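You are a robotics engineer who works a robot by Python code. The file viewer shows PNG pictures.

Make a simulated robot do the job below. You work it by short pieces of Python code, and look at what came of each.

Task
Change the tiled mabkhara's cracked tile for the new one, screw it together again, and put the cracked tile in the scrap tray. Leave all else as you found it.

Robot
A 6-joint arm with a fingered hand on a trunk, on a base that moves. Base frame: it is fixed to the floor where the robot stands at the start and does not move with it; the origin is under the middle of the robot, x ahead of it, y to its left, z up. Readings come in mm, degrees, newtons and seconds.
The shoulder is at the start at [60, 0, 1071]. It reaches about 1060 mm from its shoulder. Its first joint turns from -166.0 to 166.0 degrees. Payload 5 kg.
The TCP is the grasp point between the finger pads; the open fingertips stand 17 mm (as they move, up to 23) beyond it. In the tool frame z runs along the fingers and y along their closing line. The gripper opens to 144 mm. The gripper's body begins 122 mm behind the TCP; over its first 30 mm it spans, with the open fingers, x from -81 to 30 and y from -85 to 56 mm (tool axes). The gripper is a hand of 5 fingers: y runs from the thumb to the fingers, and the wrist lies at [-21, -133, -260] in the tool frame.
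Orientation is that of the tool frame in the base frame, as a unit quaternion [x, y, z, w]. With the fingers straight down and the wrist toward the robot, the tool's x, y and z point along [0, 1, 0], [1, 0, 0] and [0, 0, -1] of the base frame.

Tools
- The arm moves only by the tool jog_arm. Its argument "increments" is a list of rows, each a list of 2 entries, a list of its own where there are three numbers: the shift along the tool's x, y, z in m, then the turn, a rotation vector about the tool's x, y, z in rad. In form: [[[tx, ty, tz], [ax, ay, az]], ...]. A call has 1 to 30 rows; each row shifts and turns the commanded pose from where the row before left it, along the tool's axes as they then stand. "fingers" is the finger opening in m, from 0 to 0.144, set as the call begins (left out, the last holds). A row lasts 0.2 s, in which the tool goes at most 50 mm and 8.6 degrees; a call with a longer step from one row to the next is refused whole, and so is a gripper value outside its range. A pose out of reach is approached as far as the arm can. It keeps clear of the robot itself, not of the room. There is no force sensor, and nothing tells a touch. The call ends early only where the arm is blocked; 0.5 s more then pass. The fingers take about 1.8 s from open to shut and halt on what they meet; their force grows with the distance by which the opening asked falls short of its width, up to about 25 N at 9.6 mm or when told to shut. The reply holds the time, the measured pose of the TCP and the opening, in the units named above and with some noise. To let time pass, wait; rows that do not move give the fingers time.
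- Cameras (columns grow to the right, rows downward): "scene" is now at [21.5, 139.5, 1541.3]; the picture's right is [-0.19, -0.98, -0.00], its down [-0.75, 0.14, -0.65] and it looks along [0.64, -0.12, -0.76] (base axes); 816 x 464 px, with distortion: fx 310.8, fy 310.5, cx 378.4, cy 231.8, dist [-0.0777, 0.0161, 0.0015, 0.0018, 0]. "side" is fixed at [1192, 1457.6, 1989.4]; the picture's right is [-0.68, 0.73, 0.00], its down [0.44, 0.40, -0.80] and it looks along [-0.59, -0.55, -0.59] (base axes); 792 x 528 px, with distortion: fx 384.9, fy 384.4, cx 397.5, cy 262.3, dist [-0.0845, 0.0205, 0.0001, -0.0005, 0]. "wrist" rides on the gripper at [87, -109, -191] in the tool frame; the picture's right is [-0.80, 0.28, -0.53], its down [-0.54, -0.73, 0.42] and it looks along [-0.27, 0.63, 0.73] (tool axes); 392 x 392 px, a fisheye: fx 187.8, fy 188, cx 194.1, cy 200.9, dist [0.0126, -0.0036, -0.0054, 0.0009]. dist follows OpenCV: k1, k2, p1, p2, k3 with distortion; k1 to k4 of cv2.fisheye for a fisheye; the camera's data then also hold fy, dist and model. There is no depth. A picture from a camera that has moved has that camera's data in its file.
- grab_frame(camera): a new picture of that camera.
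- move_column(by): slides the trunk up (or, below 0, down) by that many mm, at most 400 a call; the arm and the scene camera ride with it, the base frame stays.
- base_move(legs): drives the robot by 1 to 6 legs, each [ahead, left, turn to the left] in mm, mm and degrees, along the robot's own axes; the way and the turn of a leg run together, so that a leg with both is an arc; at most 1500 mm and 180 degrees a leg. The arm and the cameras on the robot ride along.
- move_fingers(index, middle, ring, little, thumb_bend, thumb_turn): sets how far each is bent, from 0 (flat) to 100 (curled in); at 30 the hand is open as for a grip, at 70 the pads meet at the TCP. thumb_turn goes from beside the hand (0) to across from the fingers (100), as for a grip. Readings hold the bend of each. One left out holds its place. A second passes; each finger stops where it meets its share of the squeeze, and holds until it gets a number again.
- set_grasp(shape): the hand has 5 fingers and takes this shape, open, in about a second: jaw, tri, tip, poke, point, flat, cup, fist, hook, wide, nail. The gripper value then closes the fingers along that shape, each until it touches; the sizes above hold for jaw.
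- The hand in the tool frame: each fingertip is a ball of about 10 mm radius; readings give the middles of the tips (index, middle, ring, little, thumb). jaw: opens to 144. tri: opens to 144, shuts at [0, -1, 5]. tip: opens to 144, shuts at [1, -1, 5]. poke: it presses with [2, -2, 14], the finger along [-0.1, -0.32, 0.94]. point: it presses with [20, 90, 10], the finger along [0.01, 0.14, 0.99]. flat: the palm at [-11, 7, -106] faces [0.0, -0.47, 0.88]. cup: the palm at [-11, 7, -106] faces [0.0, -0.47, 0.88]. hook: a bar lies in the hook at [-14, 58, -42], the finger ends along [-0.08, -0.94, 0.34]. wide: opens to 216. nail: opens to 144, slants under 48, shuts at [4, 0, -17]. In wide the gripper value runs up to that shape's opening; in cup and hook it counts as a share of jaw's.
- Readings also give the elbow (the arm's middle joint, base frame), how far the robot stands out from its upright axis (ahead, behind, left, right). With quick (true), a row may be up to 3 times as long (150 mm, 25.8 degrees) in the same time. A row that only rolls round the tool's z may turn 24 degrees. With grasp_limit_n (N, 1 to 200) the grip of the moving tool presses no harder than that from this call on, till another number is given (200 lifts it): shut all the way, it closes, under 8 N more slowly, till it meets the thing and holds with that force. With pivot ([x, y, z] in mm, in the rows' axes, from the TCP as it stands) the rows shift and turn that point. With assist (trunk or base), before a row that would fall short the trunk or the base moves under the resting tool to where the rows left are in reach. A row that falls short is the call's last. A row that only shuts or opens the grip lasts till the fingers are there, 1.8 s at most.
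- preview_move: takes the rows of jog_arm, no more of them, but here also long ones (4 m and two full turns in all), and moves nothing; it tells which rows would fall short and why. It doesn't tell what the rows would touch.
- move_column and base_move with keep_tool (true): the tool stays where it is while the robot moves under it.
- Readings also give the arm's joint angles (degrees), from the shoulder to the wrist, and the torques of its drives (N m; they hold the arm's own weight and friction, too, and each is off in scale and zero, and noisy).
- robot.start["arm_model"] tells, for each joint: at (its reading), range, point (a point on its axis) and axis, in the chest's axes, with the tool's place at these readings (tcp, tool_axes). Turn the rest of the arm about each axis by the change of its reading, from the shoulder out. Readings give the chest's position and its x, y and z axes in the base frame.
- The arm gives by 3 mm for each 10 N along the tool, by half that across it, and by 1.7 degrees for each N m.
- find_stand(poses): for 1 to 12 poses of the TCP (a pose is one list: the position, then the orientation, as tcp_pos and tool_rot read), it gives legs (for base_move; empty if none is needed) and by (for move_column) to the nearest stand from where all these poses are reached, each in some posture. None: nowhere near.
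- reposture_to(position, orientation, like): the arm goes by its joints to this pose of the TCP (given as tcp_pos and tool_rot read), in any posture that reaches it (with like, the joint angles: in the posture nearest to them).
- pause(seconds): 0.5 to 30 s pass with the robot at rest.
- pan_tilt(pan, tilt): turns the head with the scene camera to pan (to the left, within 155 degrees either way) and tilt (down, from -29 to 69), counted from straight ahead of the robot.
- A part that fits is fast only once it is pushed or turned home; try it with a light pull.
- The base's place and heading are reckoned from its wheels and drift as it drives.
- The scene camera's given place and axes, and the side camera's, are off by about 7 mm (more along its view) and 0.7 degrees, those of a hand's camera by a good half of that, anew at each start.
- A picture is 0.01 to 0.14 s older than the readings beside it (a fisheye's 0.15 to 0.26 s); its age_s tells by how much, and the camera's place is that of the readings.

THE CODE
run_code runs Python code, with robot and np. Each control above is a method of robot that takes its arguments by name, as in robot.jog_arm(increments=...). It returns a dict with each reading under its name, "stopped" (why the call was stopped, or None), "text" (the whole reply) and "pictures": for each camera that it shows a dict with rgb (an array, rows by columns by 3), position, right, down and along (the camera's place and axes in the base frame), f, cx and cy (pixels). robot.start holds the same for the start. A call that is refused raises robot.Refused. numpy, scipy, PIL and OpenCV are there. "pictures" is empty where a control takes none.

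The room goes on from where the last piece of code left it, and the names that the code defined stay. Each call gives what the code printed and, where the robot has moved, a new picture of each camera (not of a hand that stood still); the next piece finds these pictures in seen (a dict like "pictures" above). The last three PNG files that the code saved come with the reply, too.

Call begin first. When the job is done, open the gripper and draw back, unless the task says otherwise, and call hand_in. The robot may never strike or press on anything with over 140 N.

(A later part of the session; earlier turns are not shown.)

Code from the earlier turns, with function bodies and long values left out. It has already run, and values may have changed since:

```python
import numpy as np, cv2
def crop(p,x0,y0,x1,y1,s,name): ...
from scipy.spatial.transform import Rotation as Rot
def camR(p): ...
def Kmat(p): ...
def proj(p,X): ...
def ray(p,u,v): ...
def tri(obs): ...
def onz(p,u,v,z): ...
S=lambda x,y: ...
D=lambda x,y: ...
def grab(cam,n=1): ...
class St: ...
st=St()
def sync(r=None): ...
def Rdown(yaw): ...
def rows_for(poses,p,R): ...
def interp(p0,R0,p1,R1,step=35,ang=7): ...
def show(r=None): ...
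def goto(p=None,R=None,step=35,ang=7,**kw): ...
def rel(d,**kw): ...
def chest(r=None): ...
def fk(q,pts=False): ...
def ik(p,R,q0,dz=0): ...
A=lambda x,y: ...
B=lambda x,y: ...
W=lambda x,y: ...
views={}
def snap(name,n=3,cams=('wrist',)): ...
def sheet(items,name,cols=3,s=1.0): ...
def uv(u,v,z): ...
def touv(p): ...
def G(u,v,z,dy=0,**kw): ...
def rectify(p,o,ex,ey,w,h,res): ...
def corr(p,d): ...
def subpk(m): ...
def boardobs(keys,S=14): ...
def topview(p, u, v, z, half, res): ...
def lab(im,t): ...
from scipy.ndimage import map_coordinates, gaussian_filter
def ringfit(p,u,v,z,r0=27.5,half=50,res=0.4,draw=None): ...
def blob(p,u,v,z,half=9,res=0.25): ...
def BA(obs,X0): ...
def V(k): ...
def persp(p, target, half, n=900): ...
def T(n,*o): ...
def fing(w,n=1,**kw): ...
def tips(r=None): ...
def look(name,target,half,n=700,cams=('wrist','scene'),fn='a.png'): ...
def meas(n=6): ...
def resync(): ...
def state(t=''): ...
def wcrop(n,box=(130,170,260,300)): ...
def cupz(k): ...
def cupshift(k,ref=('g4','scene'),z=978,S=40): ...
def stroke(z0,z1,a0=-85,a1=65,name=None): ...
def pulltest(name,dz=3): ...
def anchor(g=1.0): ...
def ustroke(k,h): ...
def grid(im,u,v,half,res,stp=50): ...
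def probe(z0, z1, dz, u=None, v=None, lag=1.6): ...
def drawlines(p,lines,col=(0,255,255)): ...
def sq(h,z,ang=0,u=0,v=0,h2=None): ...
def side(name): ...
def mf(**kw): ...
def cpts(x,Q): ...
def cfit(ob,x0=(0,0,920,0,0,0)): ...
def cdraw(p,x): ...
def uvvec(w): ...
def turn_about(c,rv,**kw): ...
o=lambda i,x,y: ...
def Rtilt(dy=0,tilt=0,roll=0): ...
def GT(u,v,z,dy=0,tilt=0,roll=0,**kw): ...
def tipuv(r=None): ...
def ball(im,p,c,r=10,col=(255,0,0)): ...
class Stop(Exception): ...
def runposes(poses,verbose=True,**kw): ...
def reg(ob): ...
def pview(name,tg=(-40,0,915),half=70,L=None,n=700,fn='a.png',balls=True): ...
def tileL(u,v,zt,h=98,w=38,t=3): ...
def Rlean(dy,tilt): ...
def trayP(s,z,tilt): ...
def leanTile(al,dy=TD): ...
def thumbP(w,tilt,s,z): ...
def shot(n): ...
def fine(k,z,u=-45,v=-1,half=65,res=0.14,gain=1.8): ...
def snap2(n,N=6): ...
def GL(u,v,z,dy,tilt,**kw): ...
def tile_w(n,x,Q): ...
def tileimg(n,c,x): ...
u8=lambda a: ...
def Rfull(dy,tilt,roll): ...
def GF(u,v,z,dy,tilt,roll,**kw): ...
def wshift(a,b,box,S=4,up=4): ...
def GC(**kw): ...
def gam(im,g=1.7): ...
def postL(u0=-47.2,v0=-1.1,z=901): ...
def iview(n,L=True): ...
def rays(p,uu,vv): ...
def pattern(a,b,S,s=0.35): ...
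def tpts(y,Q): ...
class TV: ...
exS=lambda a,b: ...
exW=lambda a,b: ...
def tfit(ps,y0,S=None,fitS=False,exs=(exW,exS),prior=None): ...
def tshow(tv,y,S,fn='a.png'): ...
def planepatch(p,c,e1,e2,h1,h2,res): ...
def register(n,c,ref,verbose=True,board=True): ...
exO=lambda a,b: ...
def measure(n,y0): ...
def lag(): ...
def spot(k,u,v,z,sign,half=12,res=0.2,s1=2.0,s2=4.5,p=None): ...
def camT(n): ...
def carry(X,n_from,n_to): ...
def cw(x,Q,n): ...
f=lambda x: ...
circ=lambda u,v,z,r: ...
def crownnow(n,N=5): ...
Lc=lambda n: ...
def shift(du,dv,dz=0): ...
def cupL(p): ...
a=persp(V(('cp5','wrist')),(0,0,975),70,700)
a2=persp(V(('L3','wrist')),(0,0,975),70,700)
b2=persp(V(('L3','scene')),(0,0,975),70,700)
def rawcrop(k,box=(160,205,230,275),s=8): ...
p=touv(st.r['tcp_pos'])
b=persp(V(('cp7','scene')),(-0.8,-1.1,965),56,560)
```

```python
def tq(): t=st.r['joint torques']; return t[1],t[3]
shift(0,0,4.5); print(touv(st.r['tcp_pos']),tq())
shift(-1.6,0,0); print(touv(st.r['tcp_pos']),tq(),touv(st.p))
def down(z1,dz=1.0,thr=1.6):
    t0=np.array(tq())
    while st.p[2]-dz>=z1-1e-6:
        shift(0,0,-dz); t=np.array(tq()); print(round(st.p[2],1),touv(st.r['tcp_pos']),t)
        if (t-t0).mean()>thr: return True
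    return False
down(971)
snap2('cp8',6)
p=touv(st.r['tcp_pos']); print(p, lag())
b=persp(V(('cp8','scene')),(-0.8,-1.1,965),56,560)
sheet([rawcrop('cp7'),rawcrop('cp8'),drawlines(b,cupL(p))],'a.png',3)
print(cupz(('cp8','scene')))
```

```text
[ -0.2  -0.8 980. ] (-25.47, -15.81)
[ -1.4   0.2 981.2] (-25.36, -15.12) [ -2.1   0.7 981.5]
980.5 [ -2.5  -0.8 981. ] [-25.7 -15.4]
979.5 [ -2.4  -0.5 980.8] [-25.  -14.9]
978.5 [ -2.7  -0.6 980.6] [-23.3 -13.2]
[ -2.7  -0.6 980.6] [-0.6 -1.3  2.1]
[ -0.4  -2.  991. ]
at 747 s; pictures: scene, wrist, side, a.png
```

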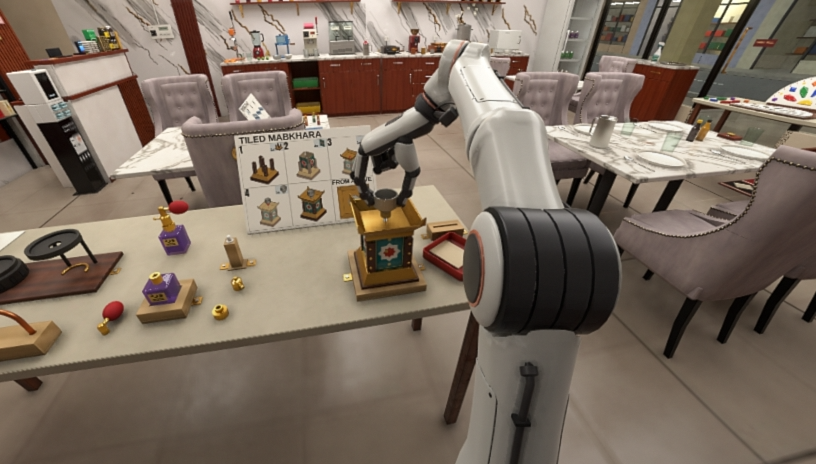

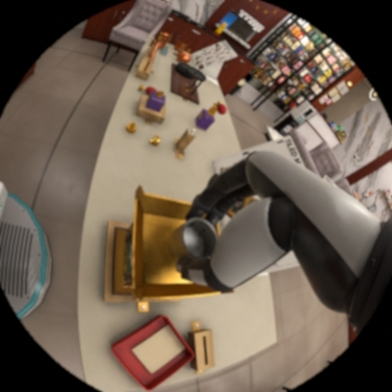

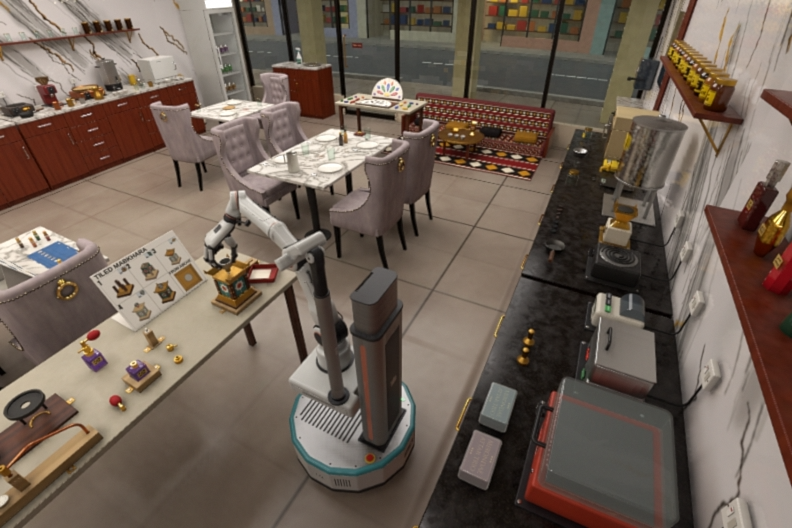

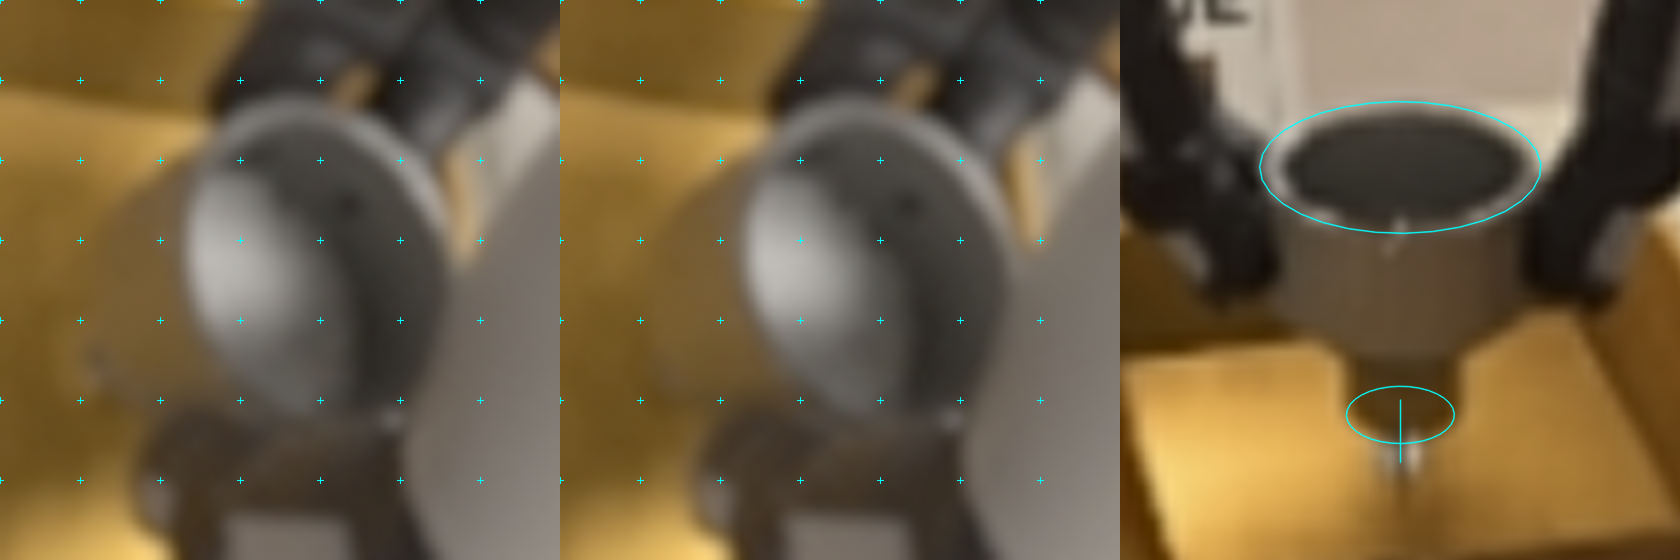

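```python
shift(0,0,6); anchor(0.7)
def neckoff(k,zt):
    # lateral centres (v, mm) of stud, neck, bowl in the scene view
    p=V((k,'scene')); T=(-0.8,-1.1,950); b=persp(p,T,45,900); im=b['rgb'].astype(float).sum(2); return b
rec={}
for dy in (65,35,-35,-60,-85):
    G(-0.8,-1.1,985,dy,ang=7,verbose=False); anchor(0.6); G(-0.8,-1.1,985,dy,verbose=False)
    ps=[]
    for i in range(3):
        st.r=robot.pause(seconds=0.5); ps.append(touv(st.r['tcp_pos']))
    k='nk%d'%dy; snap2(k,8); rec[dy]=np.mean(ps,0); print(dy,rec[dy].round(2),st.r['width'],tq())
ims=[]
for dy in rec:
    p=rec[dy]; b=persp(V(('nk%d'%dy,'scene')),(-0.8,-1.1,962),50,600); ims.append(drawlines(b,[[(p[0],p[1],p[2]+25),(p[0],p[1],p[2]-46)],[(-0.8,-1.1,915),(-0.8,-1.1,921.7)]]))
sheet(ims,'a.png',3)
```

```text
65 [ -1.2  -1.2 985. ] 45.6 (-26.16, -15.74)
35 [ -1.2  -2.1 984.4] 45.6 (-21.79, -16.47)
-35 [ -1.2  -1.4 983.9] 45.6 (-19.54, -17.28)
-60 [ -1.2  -1.4 985. ] 45.6 (-22.44, -16.15)
-85 [ -1.9  -1.7 985.7] 44.7 (-25.19, -14.43)
at 768 s; pictures: scene, wrist, side, a.png
```

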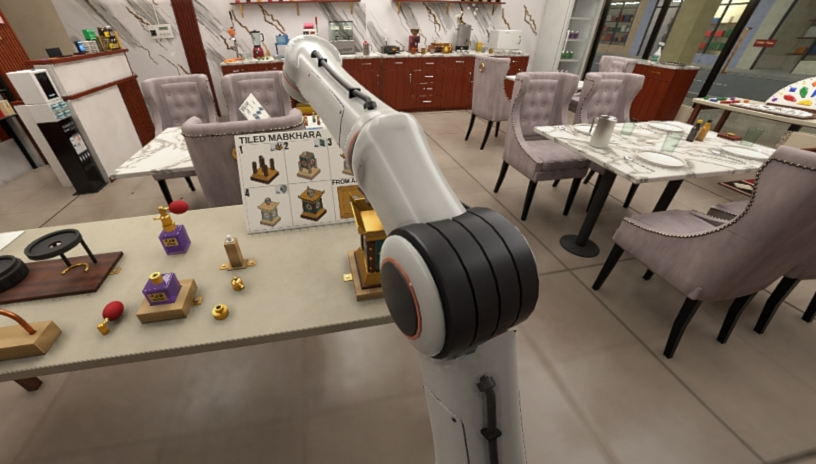

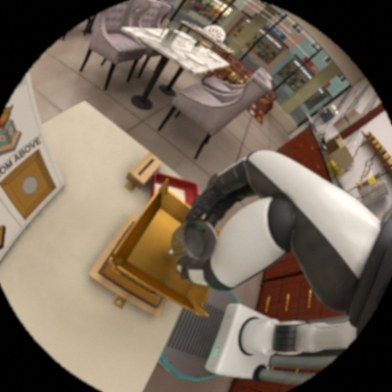

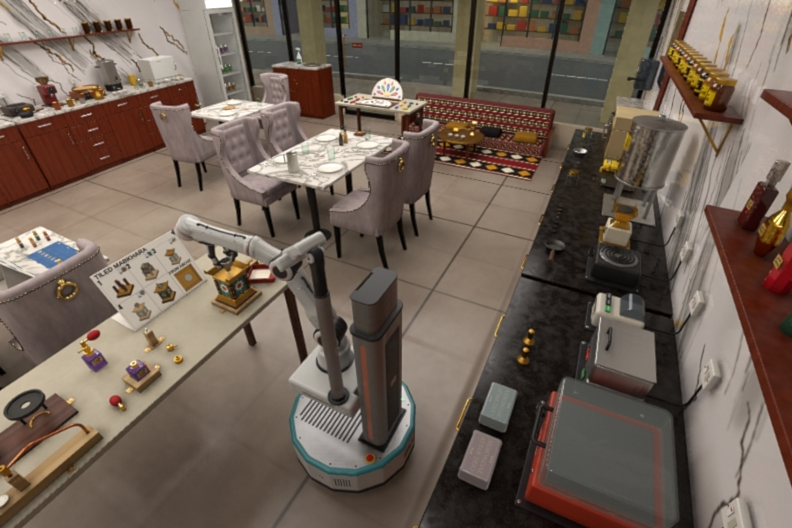

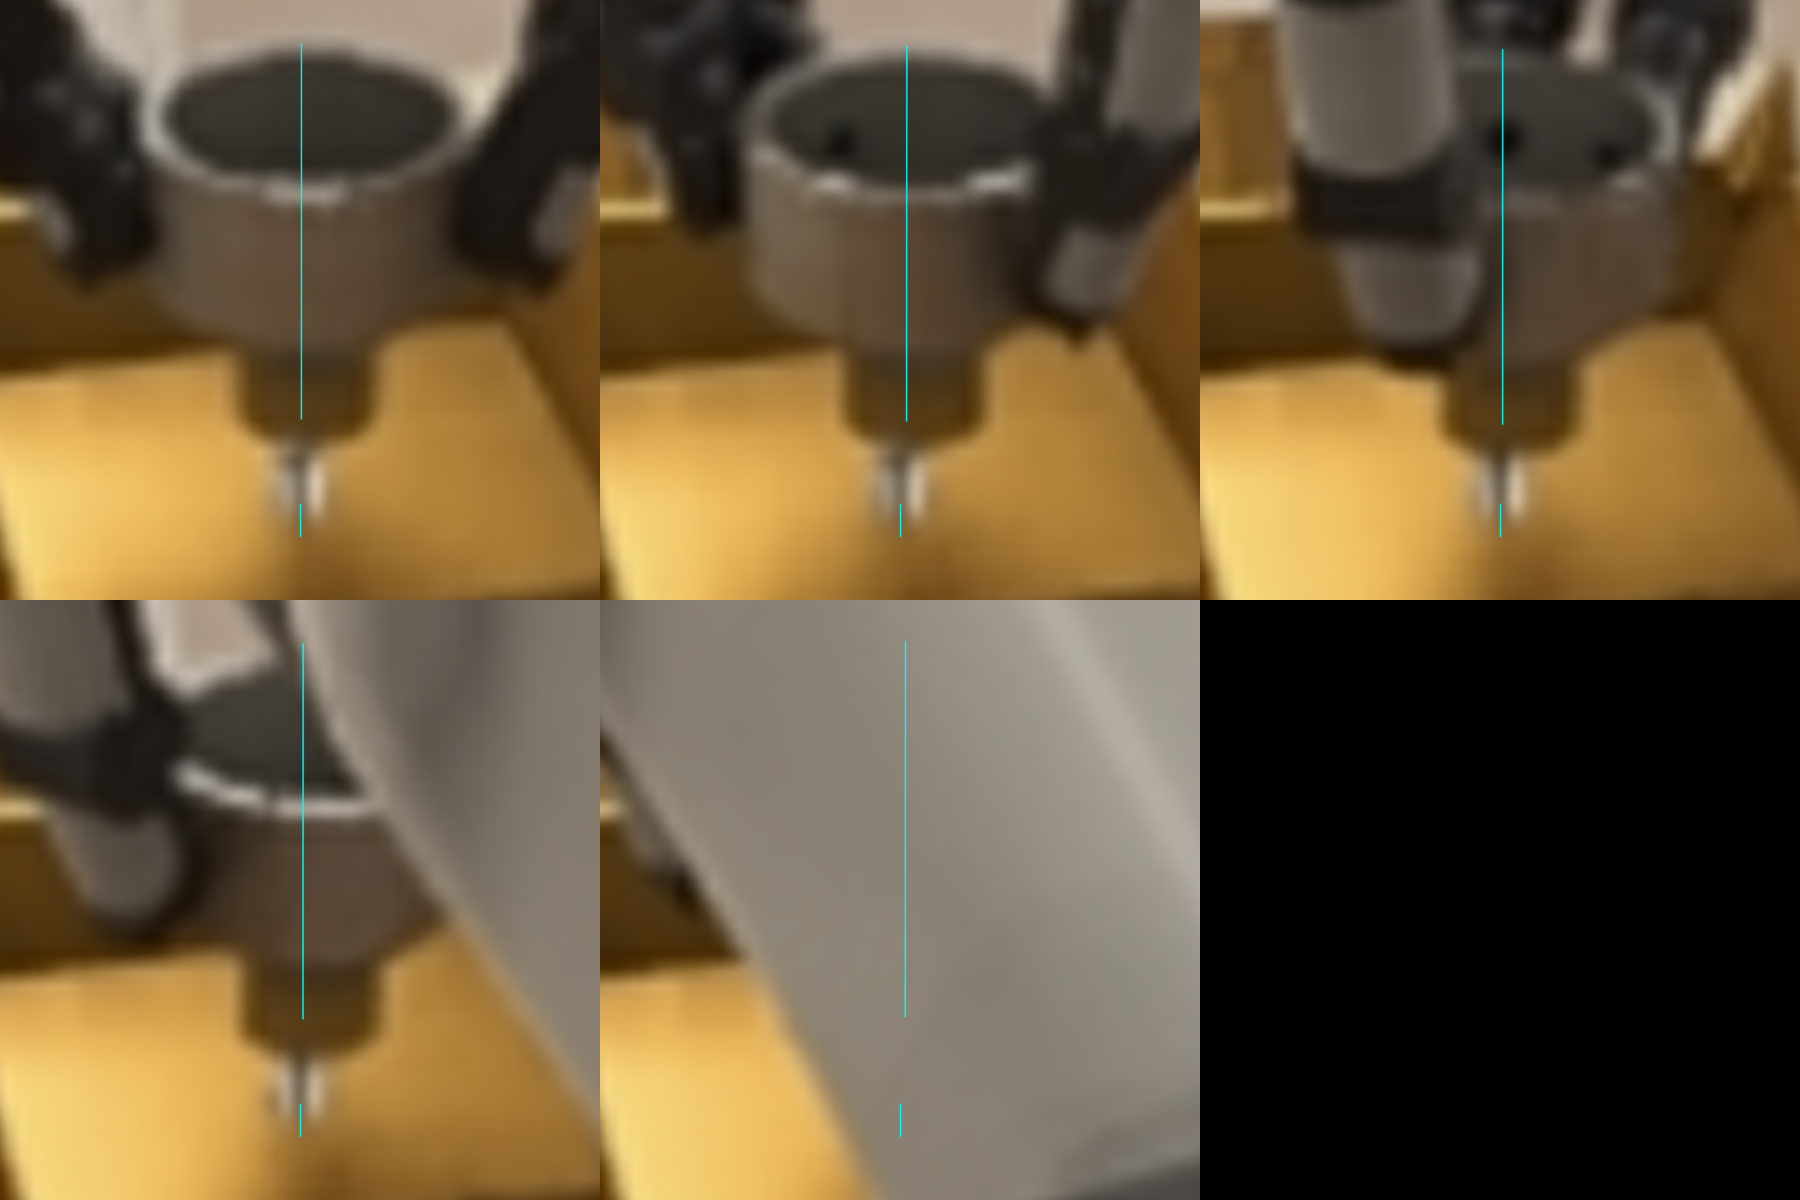

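```python
G(-1.9,-0.1,985,65,ang=7,verbose=False); anchor(0.6); G(-1.9,-0.1,984,65,verbose=False)
def avg(n=3):
    ps=[]
    for i in range(n):
        st.r=robot.pause(seconds=0.5); ps.append(touv(st.r['tcp_pos']))
    return np.mean(ps,0)
def neckv(k,zn):
    b=persp(V((k,'scene')),(-0.8,-1.1,962),50,600); y=int(proj(b,uv(-0.8,-1.1,zn+3))[0][1])
    row=b['rgb'][y-8:y+8,:,0].astype(float).mean(0); g=np.gradient(gaussian_filter(row,2))
    l=200+np.argmin(g[200:280]); r=320+np.argmax(g[320:420]); return -1.1-((l+r)/2-300.5)/6.0,(r-l)/6
for dy in (65,35,-35,-60): print(dy,neckv('nk%d'%dy,rec[dy][2]-46),rec[dy])
p=avg(); snap2('nk',8); print(p,neckv('nk',p[2]-46),tq(),st.r['width'])
```

```text
65 (np.float64(-2.1833333333333336), np.float64(24.0)) [ -1.2  -1.2 985. ]
35 (np.float64(-3.35), np.float64(23.0)) [ -1.2  -2.1 984.4]
-35 (np.float64(-3.0166666666666666), np.float64(22.666666666666668)) [ -1.2  -1.4 983.9]
-60 (np.float64(-2.9333333333333336), np.float64(22.833333333333332)) [ -1.2  -1.4 985. ]
[ -2.1   0.3 984.4] (np.float64(-1.1833333333333333), np.float64(23.0)) (-25.65, -15.26) 44.5
at 776 s; pictures: scene, wrist, side
```

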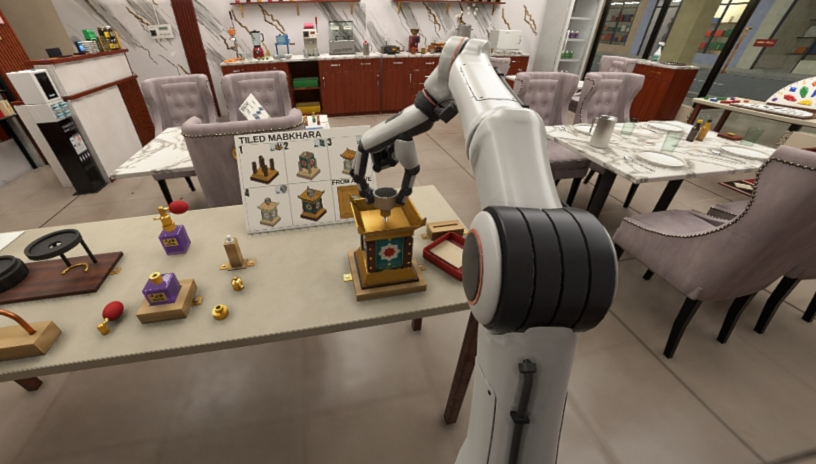

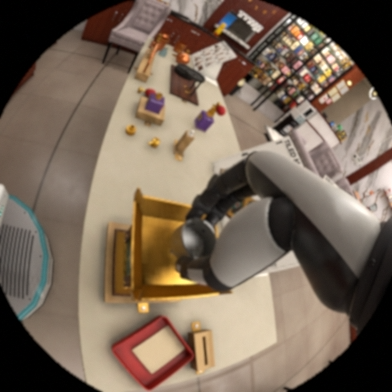

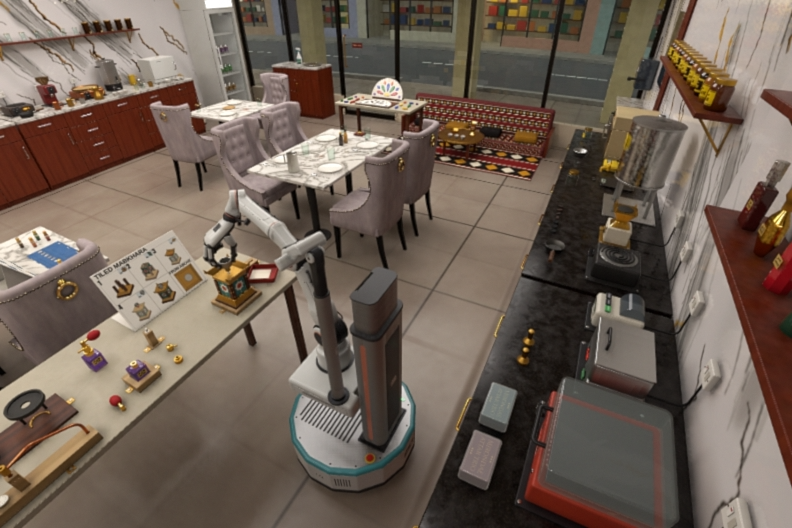

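```python
hit=down(970)
p=avg(2); snap2('cp9',6); print(p,lag(),neckv('cp9',p[2]-46),cupz(('cp9','scene')))
b=persp(V(('cp9','scene')),(-0.8,-1.1,965),56,560)
sheet([rawcrop('cp8'),rawcrop('cp9'),drawlines(b,cupL(p))],'a.png',3)
```

```text
983.0 [ -2.5   0.4 981.5] [-26.5 -15. ]
982.0 [ -2.8   0.2 981.3] [-26.  -15.5]
981.0 [ -2.7   0.3 981.5] [-25.7 -14.9]
980.0 [ -1.   -0.6 980. ] [-25.9 -15.7]
979.0 [ -1.1  -0.6 979.8] [-25.3 -14.2]
978.0 [ -1.3  -0.5 979.6] [-23.3 -13.5]
[ -1.3  -0.5 979.7] [ 0.6 -0.4  1.7] (np.float64(-1.1833333333333333), np.float64(22.666666666666668)) [ -0.3  -1.2 991.2]
at 780 s; pictures: scene, wrist, side, a.png
```

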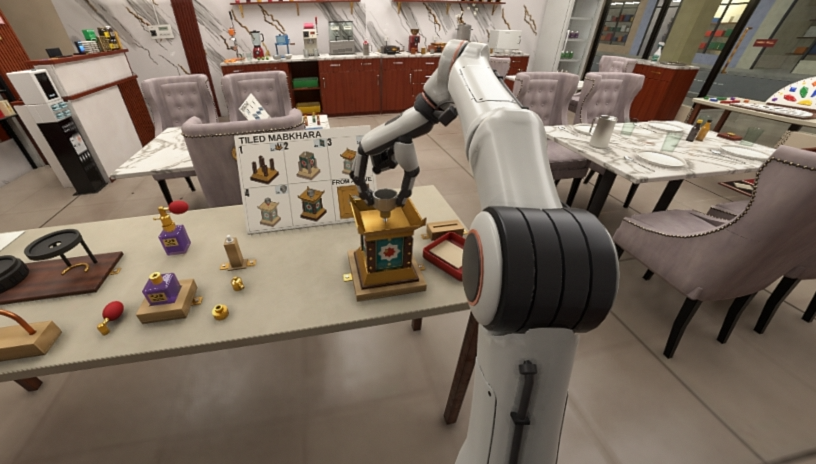

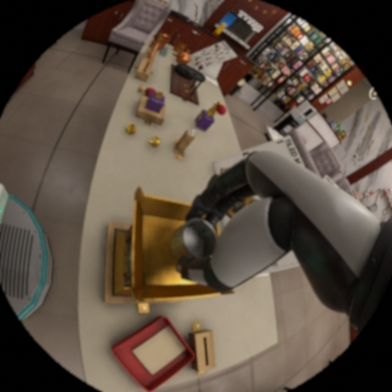

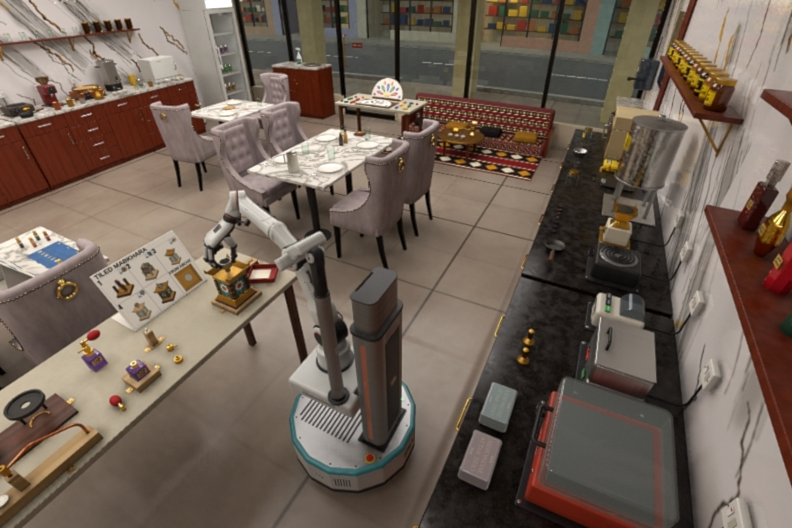

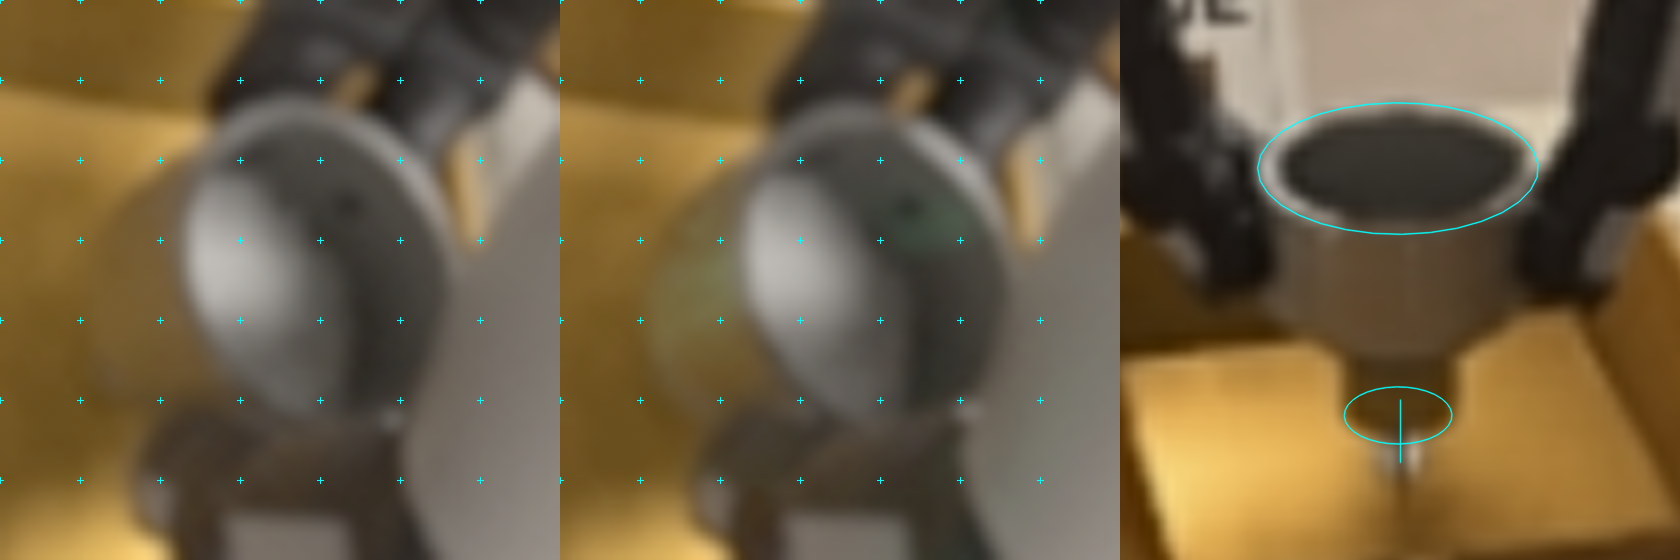

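```python
def peck(du,dv,zup=981.5,zdn=977.5):
    shift(0,0,zup-st.p[2]); shift(du,dv,0); t0=np.array(tq())
    d=uv(0,0,0)*0; d[2]=zdn-zup; rel(d,step=2,verbose=False); st.r=robot.pause(seconds=0.5); t=np.array(tq()); p=touv(st.r['tcp_pos'])
    print('cmd',touv(st.p),'meas',p,'dtq',(t-t0).round(1),'w',st.r['width']); return (t-t0).mean()<0.8
for i in range(5):
    if peck(-0.6,0): break
p=avg(2); snap2('cp10',6); print(p,lag(),neckv('cp10',p[2]-46),cupz(('cp10','scene')))
b=persp(V(('cp10','scene')),(-0.8,-1.1,965),56,560)
sheet([rawcrop('cp9'),rawcrop('cp10'),drawlines(b,cupL(p))],'a.png',3)
```

```text
cmd [ -2.5  -0.1 977.5] meas [ -2.7   0.8 978.1] dtq [ 0.4 -1.1] w 44.1
[ -2.6   0.8 978.1] [-0.1  0.9  0.6] (np.float64(-1.1), np.float64(22.5)) [ -0.3  -1.2 988.7]
at 784 s; pictures: scene, wrist, side, a.png
```

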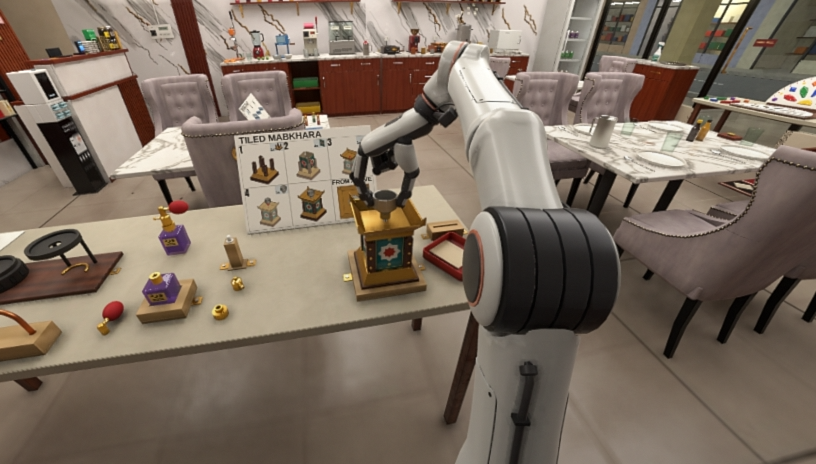

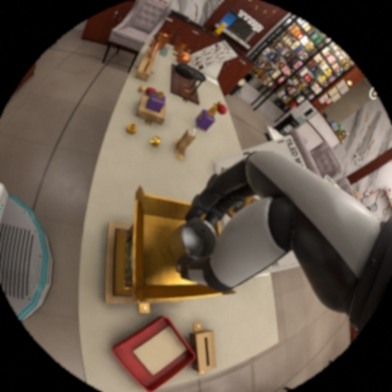

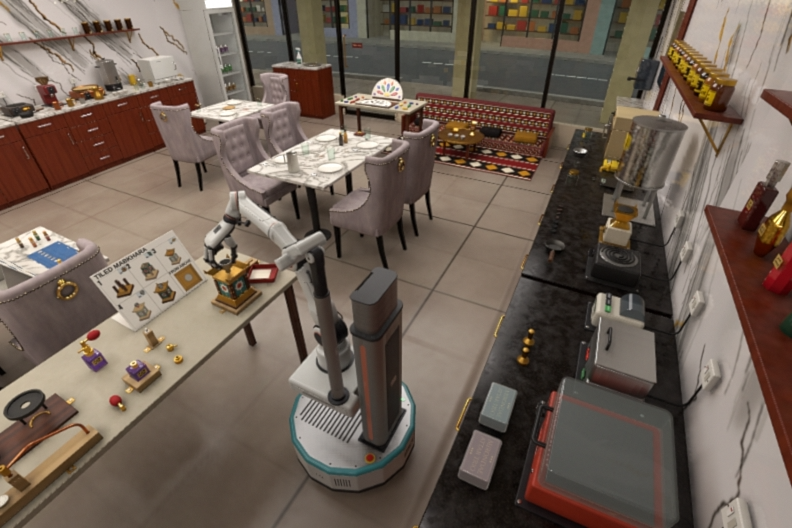

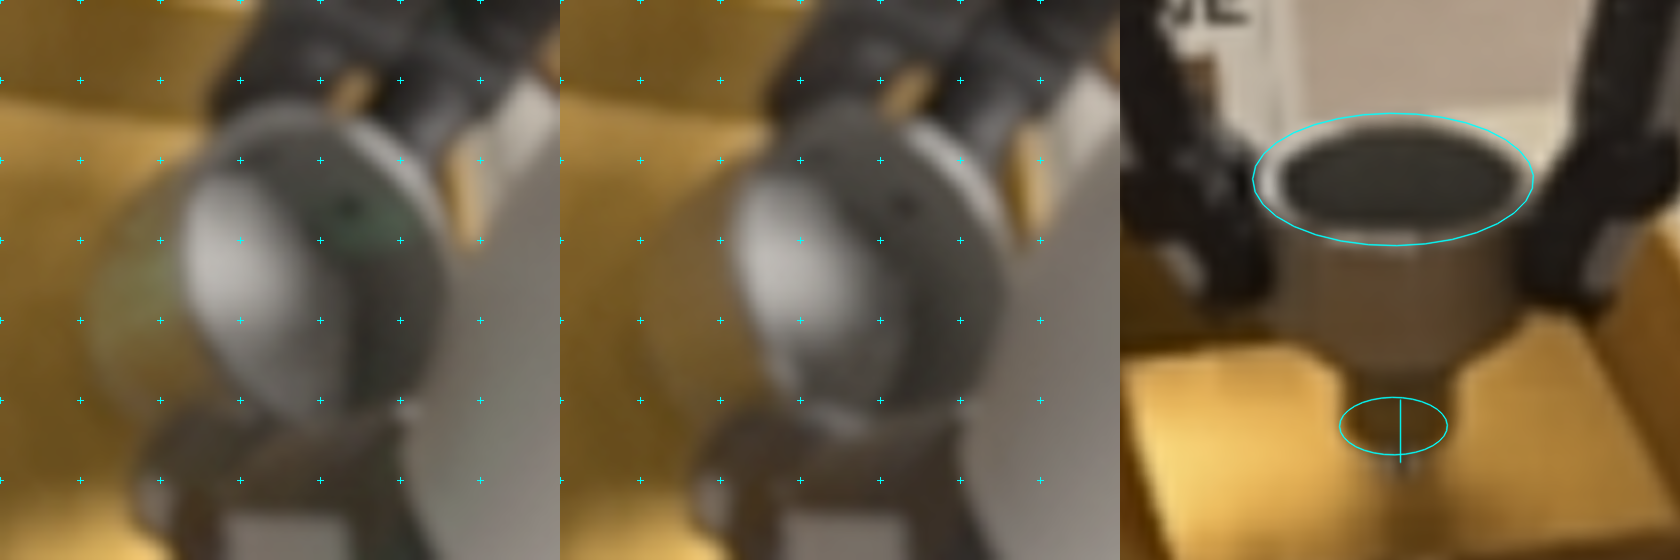

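```python
hit=down(968,thr=2.0)
p=avg(2); snap2('cp11',6); print(p,lag(),neckv('cp11',p[2]-46),cupz(('cp11','scene')),st.r['width'])
b=persp(V(('cp11','scene')),(-0.8,-1.1,965),56,560)
sheet([rawcrop('cp10'),rawcrop('cp11'),drawlines(b,cupL(p))],'a.png',3)
```

```text
976.5 [ -2.2   0.2 978. ] [-26.6 -15.5]
975.5 [ -2.2   0.8 974.7] [-26.3 -15.2]
974.5 [ -2.2   0.9 974.9] [-25.9 -15.7]
973.5 [ -2.6   0.5 972.2] [-25.6 -16.3]
972.5 [ -2.8   0.4 972.1] [-24.8 -14.4]
971.5 [ -2.9   0.4 971.9] [-22.7 -12.7]
[ -2.9   0.4 972. ] [-0.4  0.5  0.5] (np.float64(-1.1833333333333333), np.float64(22.666666666666668)) [ -0.2  -0.9 982.2] 44.0
at 788 s; pictures: scene, wrist, side, a.png
```

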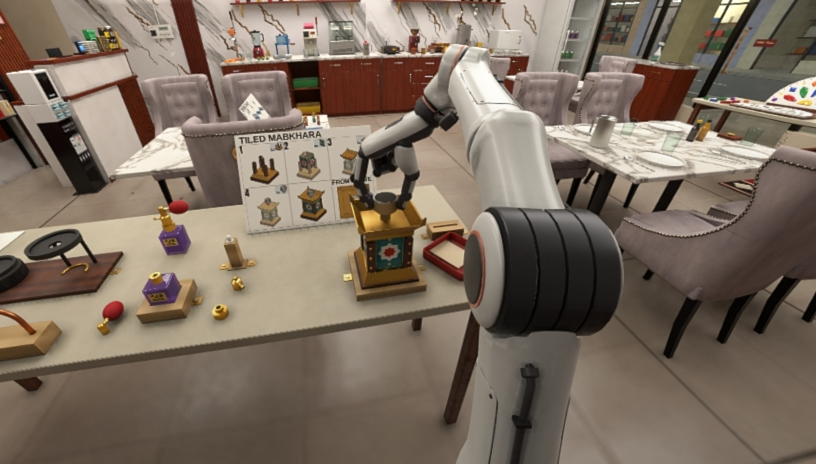

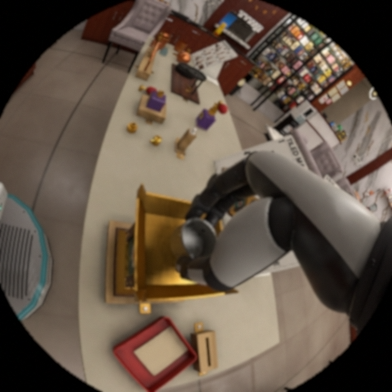

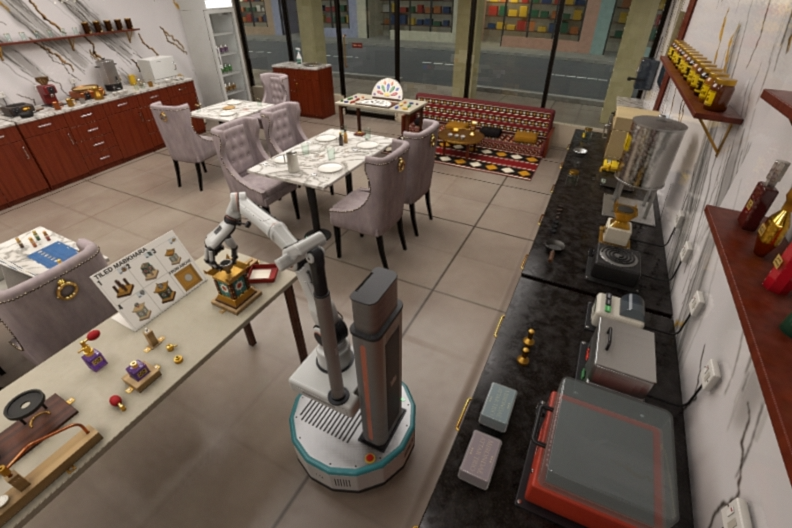

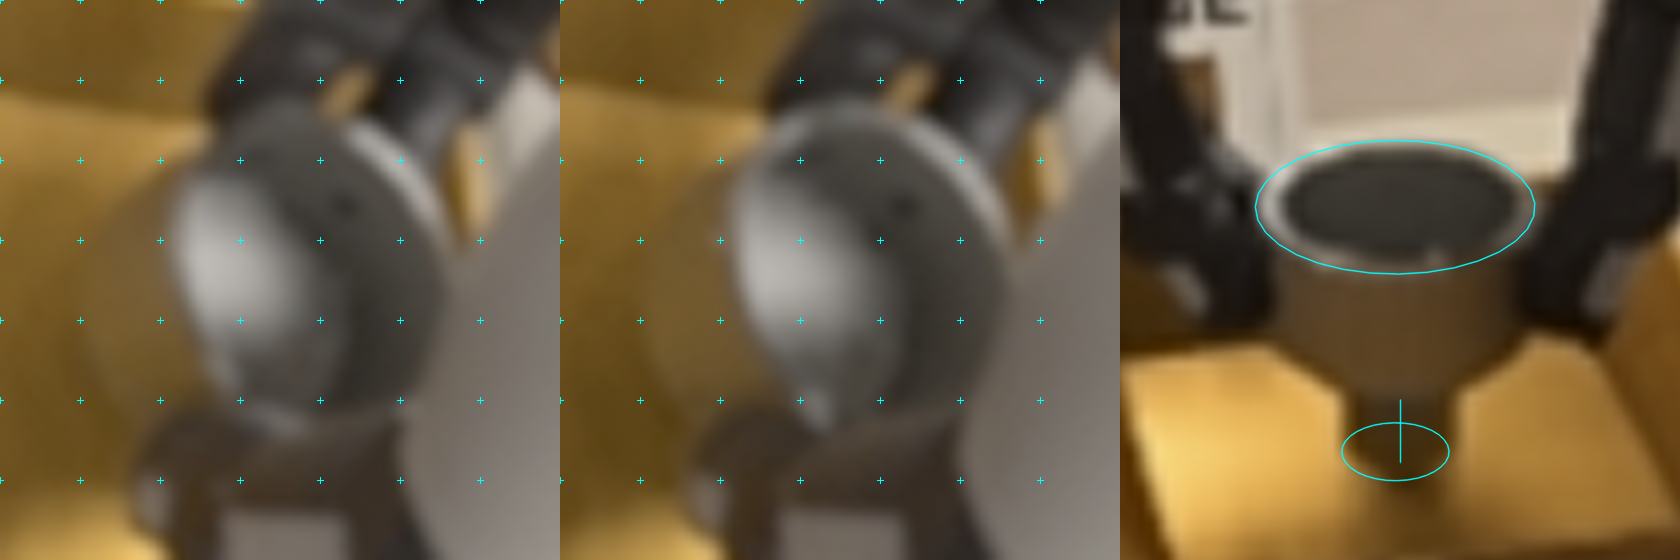

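```python
def twist(ang,dz,c=(-0.6,-1.4),per=7):
    C=uv(c[0],c[1],0); n=int(np.ceil(abs(ang)/per)); p0=st.p.copy(); R0=st.R; poses=[]
    for i in range(1,n+1):
        Q=Rot.from_rotvec([0,0,np.radians(ang*i/n)]); p=C+Q.apply(p0-C); p[2]=p0[2]+dz*i/n; poses.append((p,Q*R0))
    return runposes(poses,verbose=False)
def yawnow():
    x=Rot.from_quat(st.r['tool_rot']).as_matrix()[:,1]; return round((np.degrees(np.arctan2(x[1],x[0]))-st.yaw+180)%360-180,1)
twist(-60,-0.5); print(yawnow(),touv(st.r['tcp_pos']),lag(),st.r['width'],st.r['joint torques'])
snap2('sc0',5); print(cupz(('sc0','scene')))
twist(-90,-0.5); print(yawnow(),touv(st.r['tcp_pos']),lag(),st.r['width'],st.r['joint torques'])
snap2('sc1',5)
b=persp(V(('sc0','scene')),(-0.8,-1.1,965),56,560)
sheet([rawcrop('sc0'),rawcrop('sc1'),b['rgb']],'a.png',3)
```

```text
5.0 [  0.2   0.8 972.5] [ 0.6 -0.1  1.5] 44.5 [0.04, -16.35, -0.26, -16.57, 0.49, -2.75, 0.09]
[ -0.1  -0.3 981.5]
-84.9 [  1.4  -1.2 972.9] [-0.3  0.4  2.4] 44.5 [0.29, -22.77, -0.49, -13.0, -2.33, -1.97, 0.4]
at 794 s; pictures: scene, wrist, side, a.png
```

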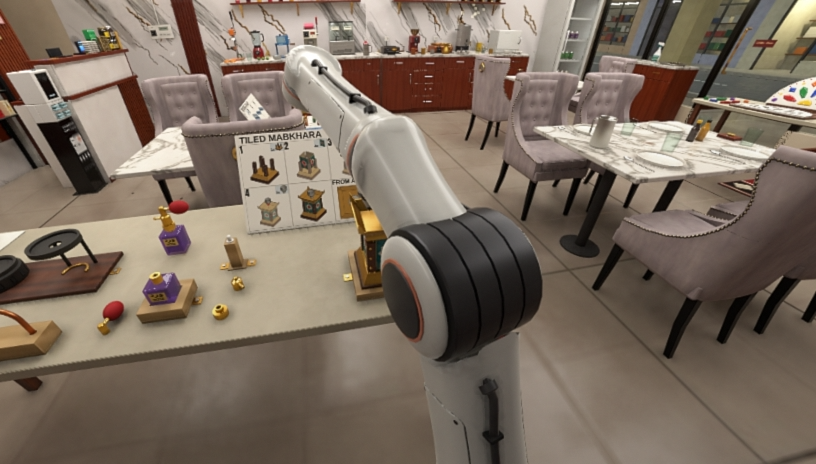

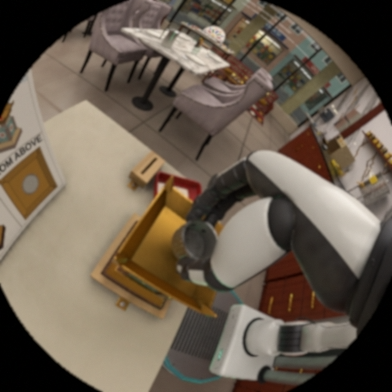

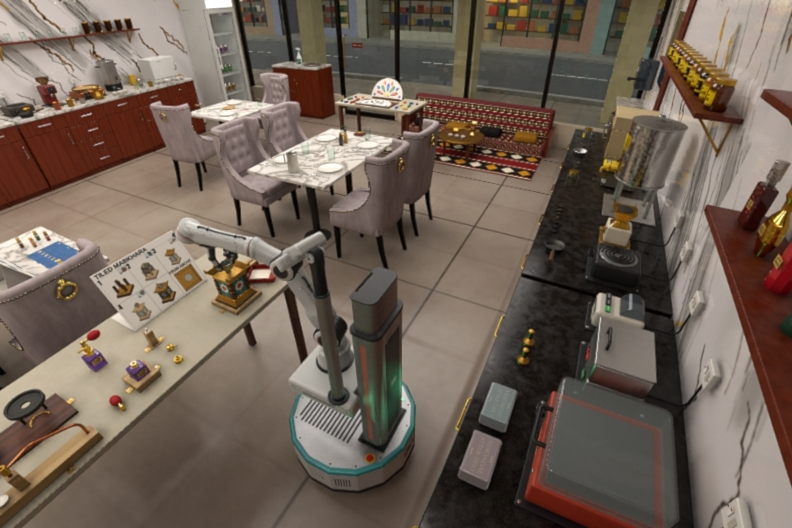

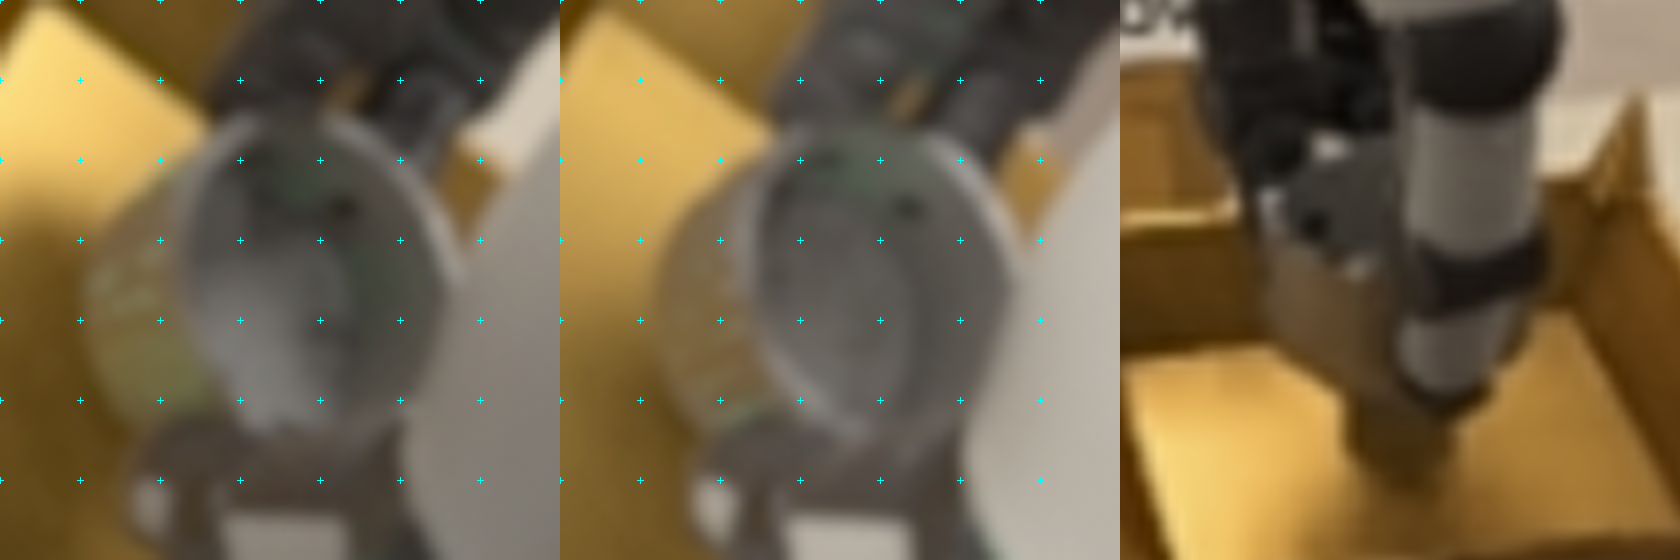

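```python
C0=(-0.7,-1.1)
def back(z,a=65):
    if st.r['width']<70: fing(76,2)
    anchor(0.7); G(C0[0],C0[1],z,a,ang=8,verbose=False); anchor(0.5); G(C0[0],C0[1],z,a,verbose=False)
shift(0,0,1.5)
back(971.5)
snap2('r0',8); print('free',cupz(('r0','scene')),neckv('r0',928))
fing(0,1); snap2('r0g',6); print('grip',cupshift(('r0g','scene'),('r0','scene')),st.r['width'],tq())
shift(0,0,2.5); snap2('r0p',6); print('pull',cupshift(('r0p','scene'),('r0g','scene')),tq(),lag())
shift(0,0,-2.5)
sheet([persp(V((k,'scene')),(-0.8,-1.1,955),56,560)['rgb'] for k in ('r0','r0g','r0p')],'a.png',3)
```

```text
free [ -0.   -0.2 984.1] (np.float64(-1.1), np.float64(22.5))
grip [ 0.6 -0.3 98.9] 45.2 (-25.25, -15.57)
pull [-0.1  0.1 99.3] (-27.25, -17.06) [-0.3  0.2 -2.7]
at 805 s; pictures: scene, wrist, side, a.png
```

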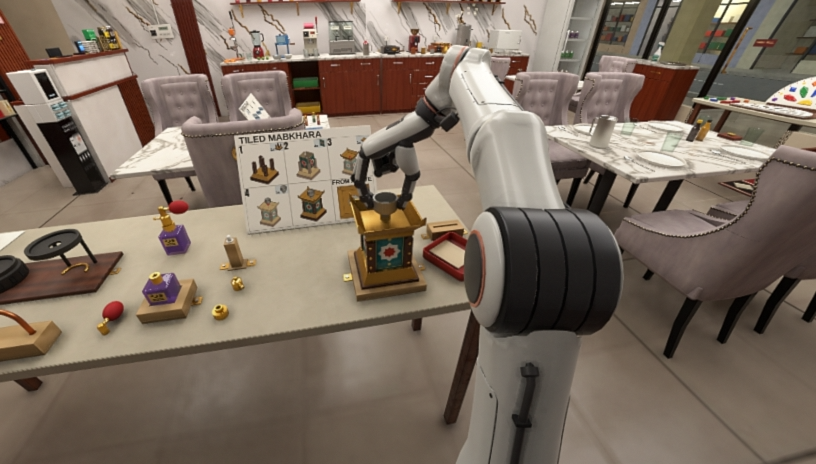

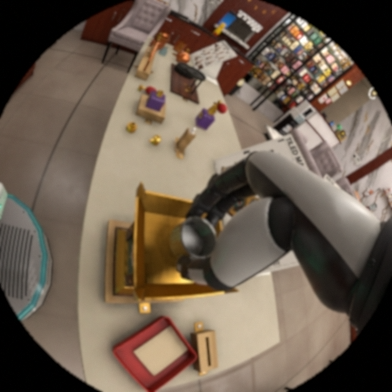

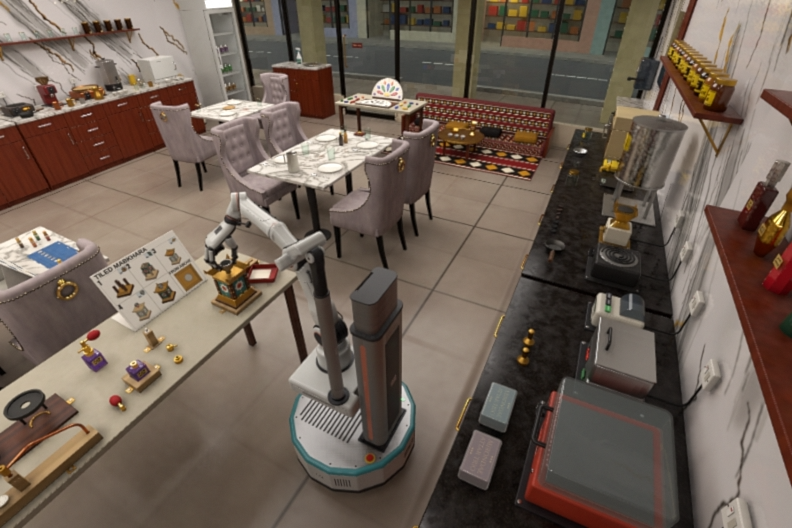

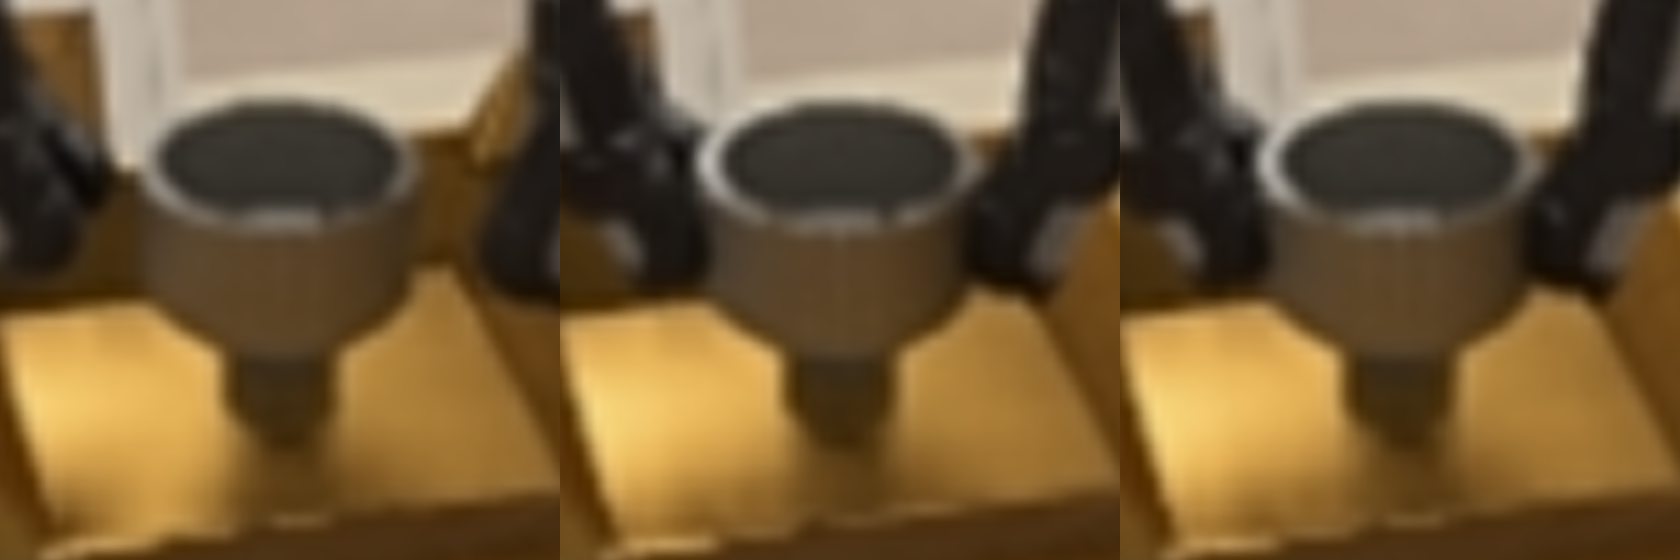

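```python
def cmdyaw():
    x=st.R.as_matrix()[:,1]; return (np.degrees(np.arctan2(x[1],x[0]))-st.yaw+180)%360-180
def sstroke(k,h,seg=50,lim=0.9,tot=150):
    if st.r['width']>70: fing(0,1)
    log=[]; tight=False
    for i in range(int(round(tot/seg))):
        twist(-seg,-0.6*seg/150,c=C0); t=st.r['joint torques']; e=round(yawnow()-cmdyaw(),1); log.append((t[6],t[5],t[4],e,st.r['width']))
        if e>lim: tight=True; break
    print(k,log)
    back(971.5+h-0.6); nm='r%d'%k; snap2(nm,6); s=cupshift((nm,'scene'),('r0','scene')); print('   shift',s,cupz((nm,'scene'))); return s[1],tight
h=0
for k in range(1,5):
    h,tight=sstroke(k,h)
    if tight: break
sheet([persp(V((n,'scene')),(-0.8,-1.1,935),90,700)['rgb'] for n in ('r0','r%d'%k)],'a.png',2)
```

```text
1 [(-0.03, -2.41, 0.64, np.float64(0.1), 44.4), (0.15, -3.13, -2.42, np.float64(-0.2), 43.7), (0.5, -2.62, -3.07, np.float64(0.3), 43.7)]
   shift [ 0.6 -0.7 97.4] [ -0.1  -0.6 980.9]
2 [(0.21, -1.14, 1.68, np.float64(0.0), 42.8), (0.34, -2.91, -1.41, np.float64(-0.4), 42.8), (0.59, -2.73, -2.87, np.float64(-0.2), 42.7)]
   shift [ 0.1 -1.1 97.8] [ -0.1  -0.3 980.7]
3 [(0.23, -1.5, 1.16, np.float64(-0.4), 41.6), (0.29, -2.96, -1.5, np.float64(-0.2), 42.1), (0.48, -2.61, -2.43, np.float64(-0.5), 41.3)]
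   shift [ 0.2 -1.6 94.5] [ -0.1  -0.5 980. ]
4 [(0.22, -1.01, 1.72, np.float64(0.0), 41.4), (0.45, -2.74, -0.87, np.float64(0.0), 41.6), (0.46, -2.35, -2.0, np.float64(-0.2), 41.9)]
   shift [ 0.3 -2.2 93.7] [ -0.2  -0.8 979.6]
at 864 s; pictures: scene, wrist, side, a.png
```

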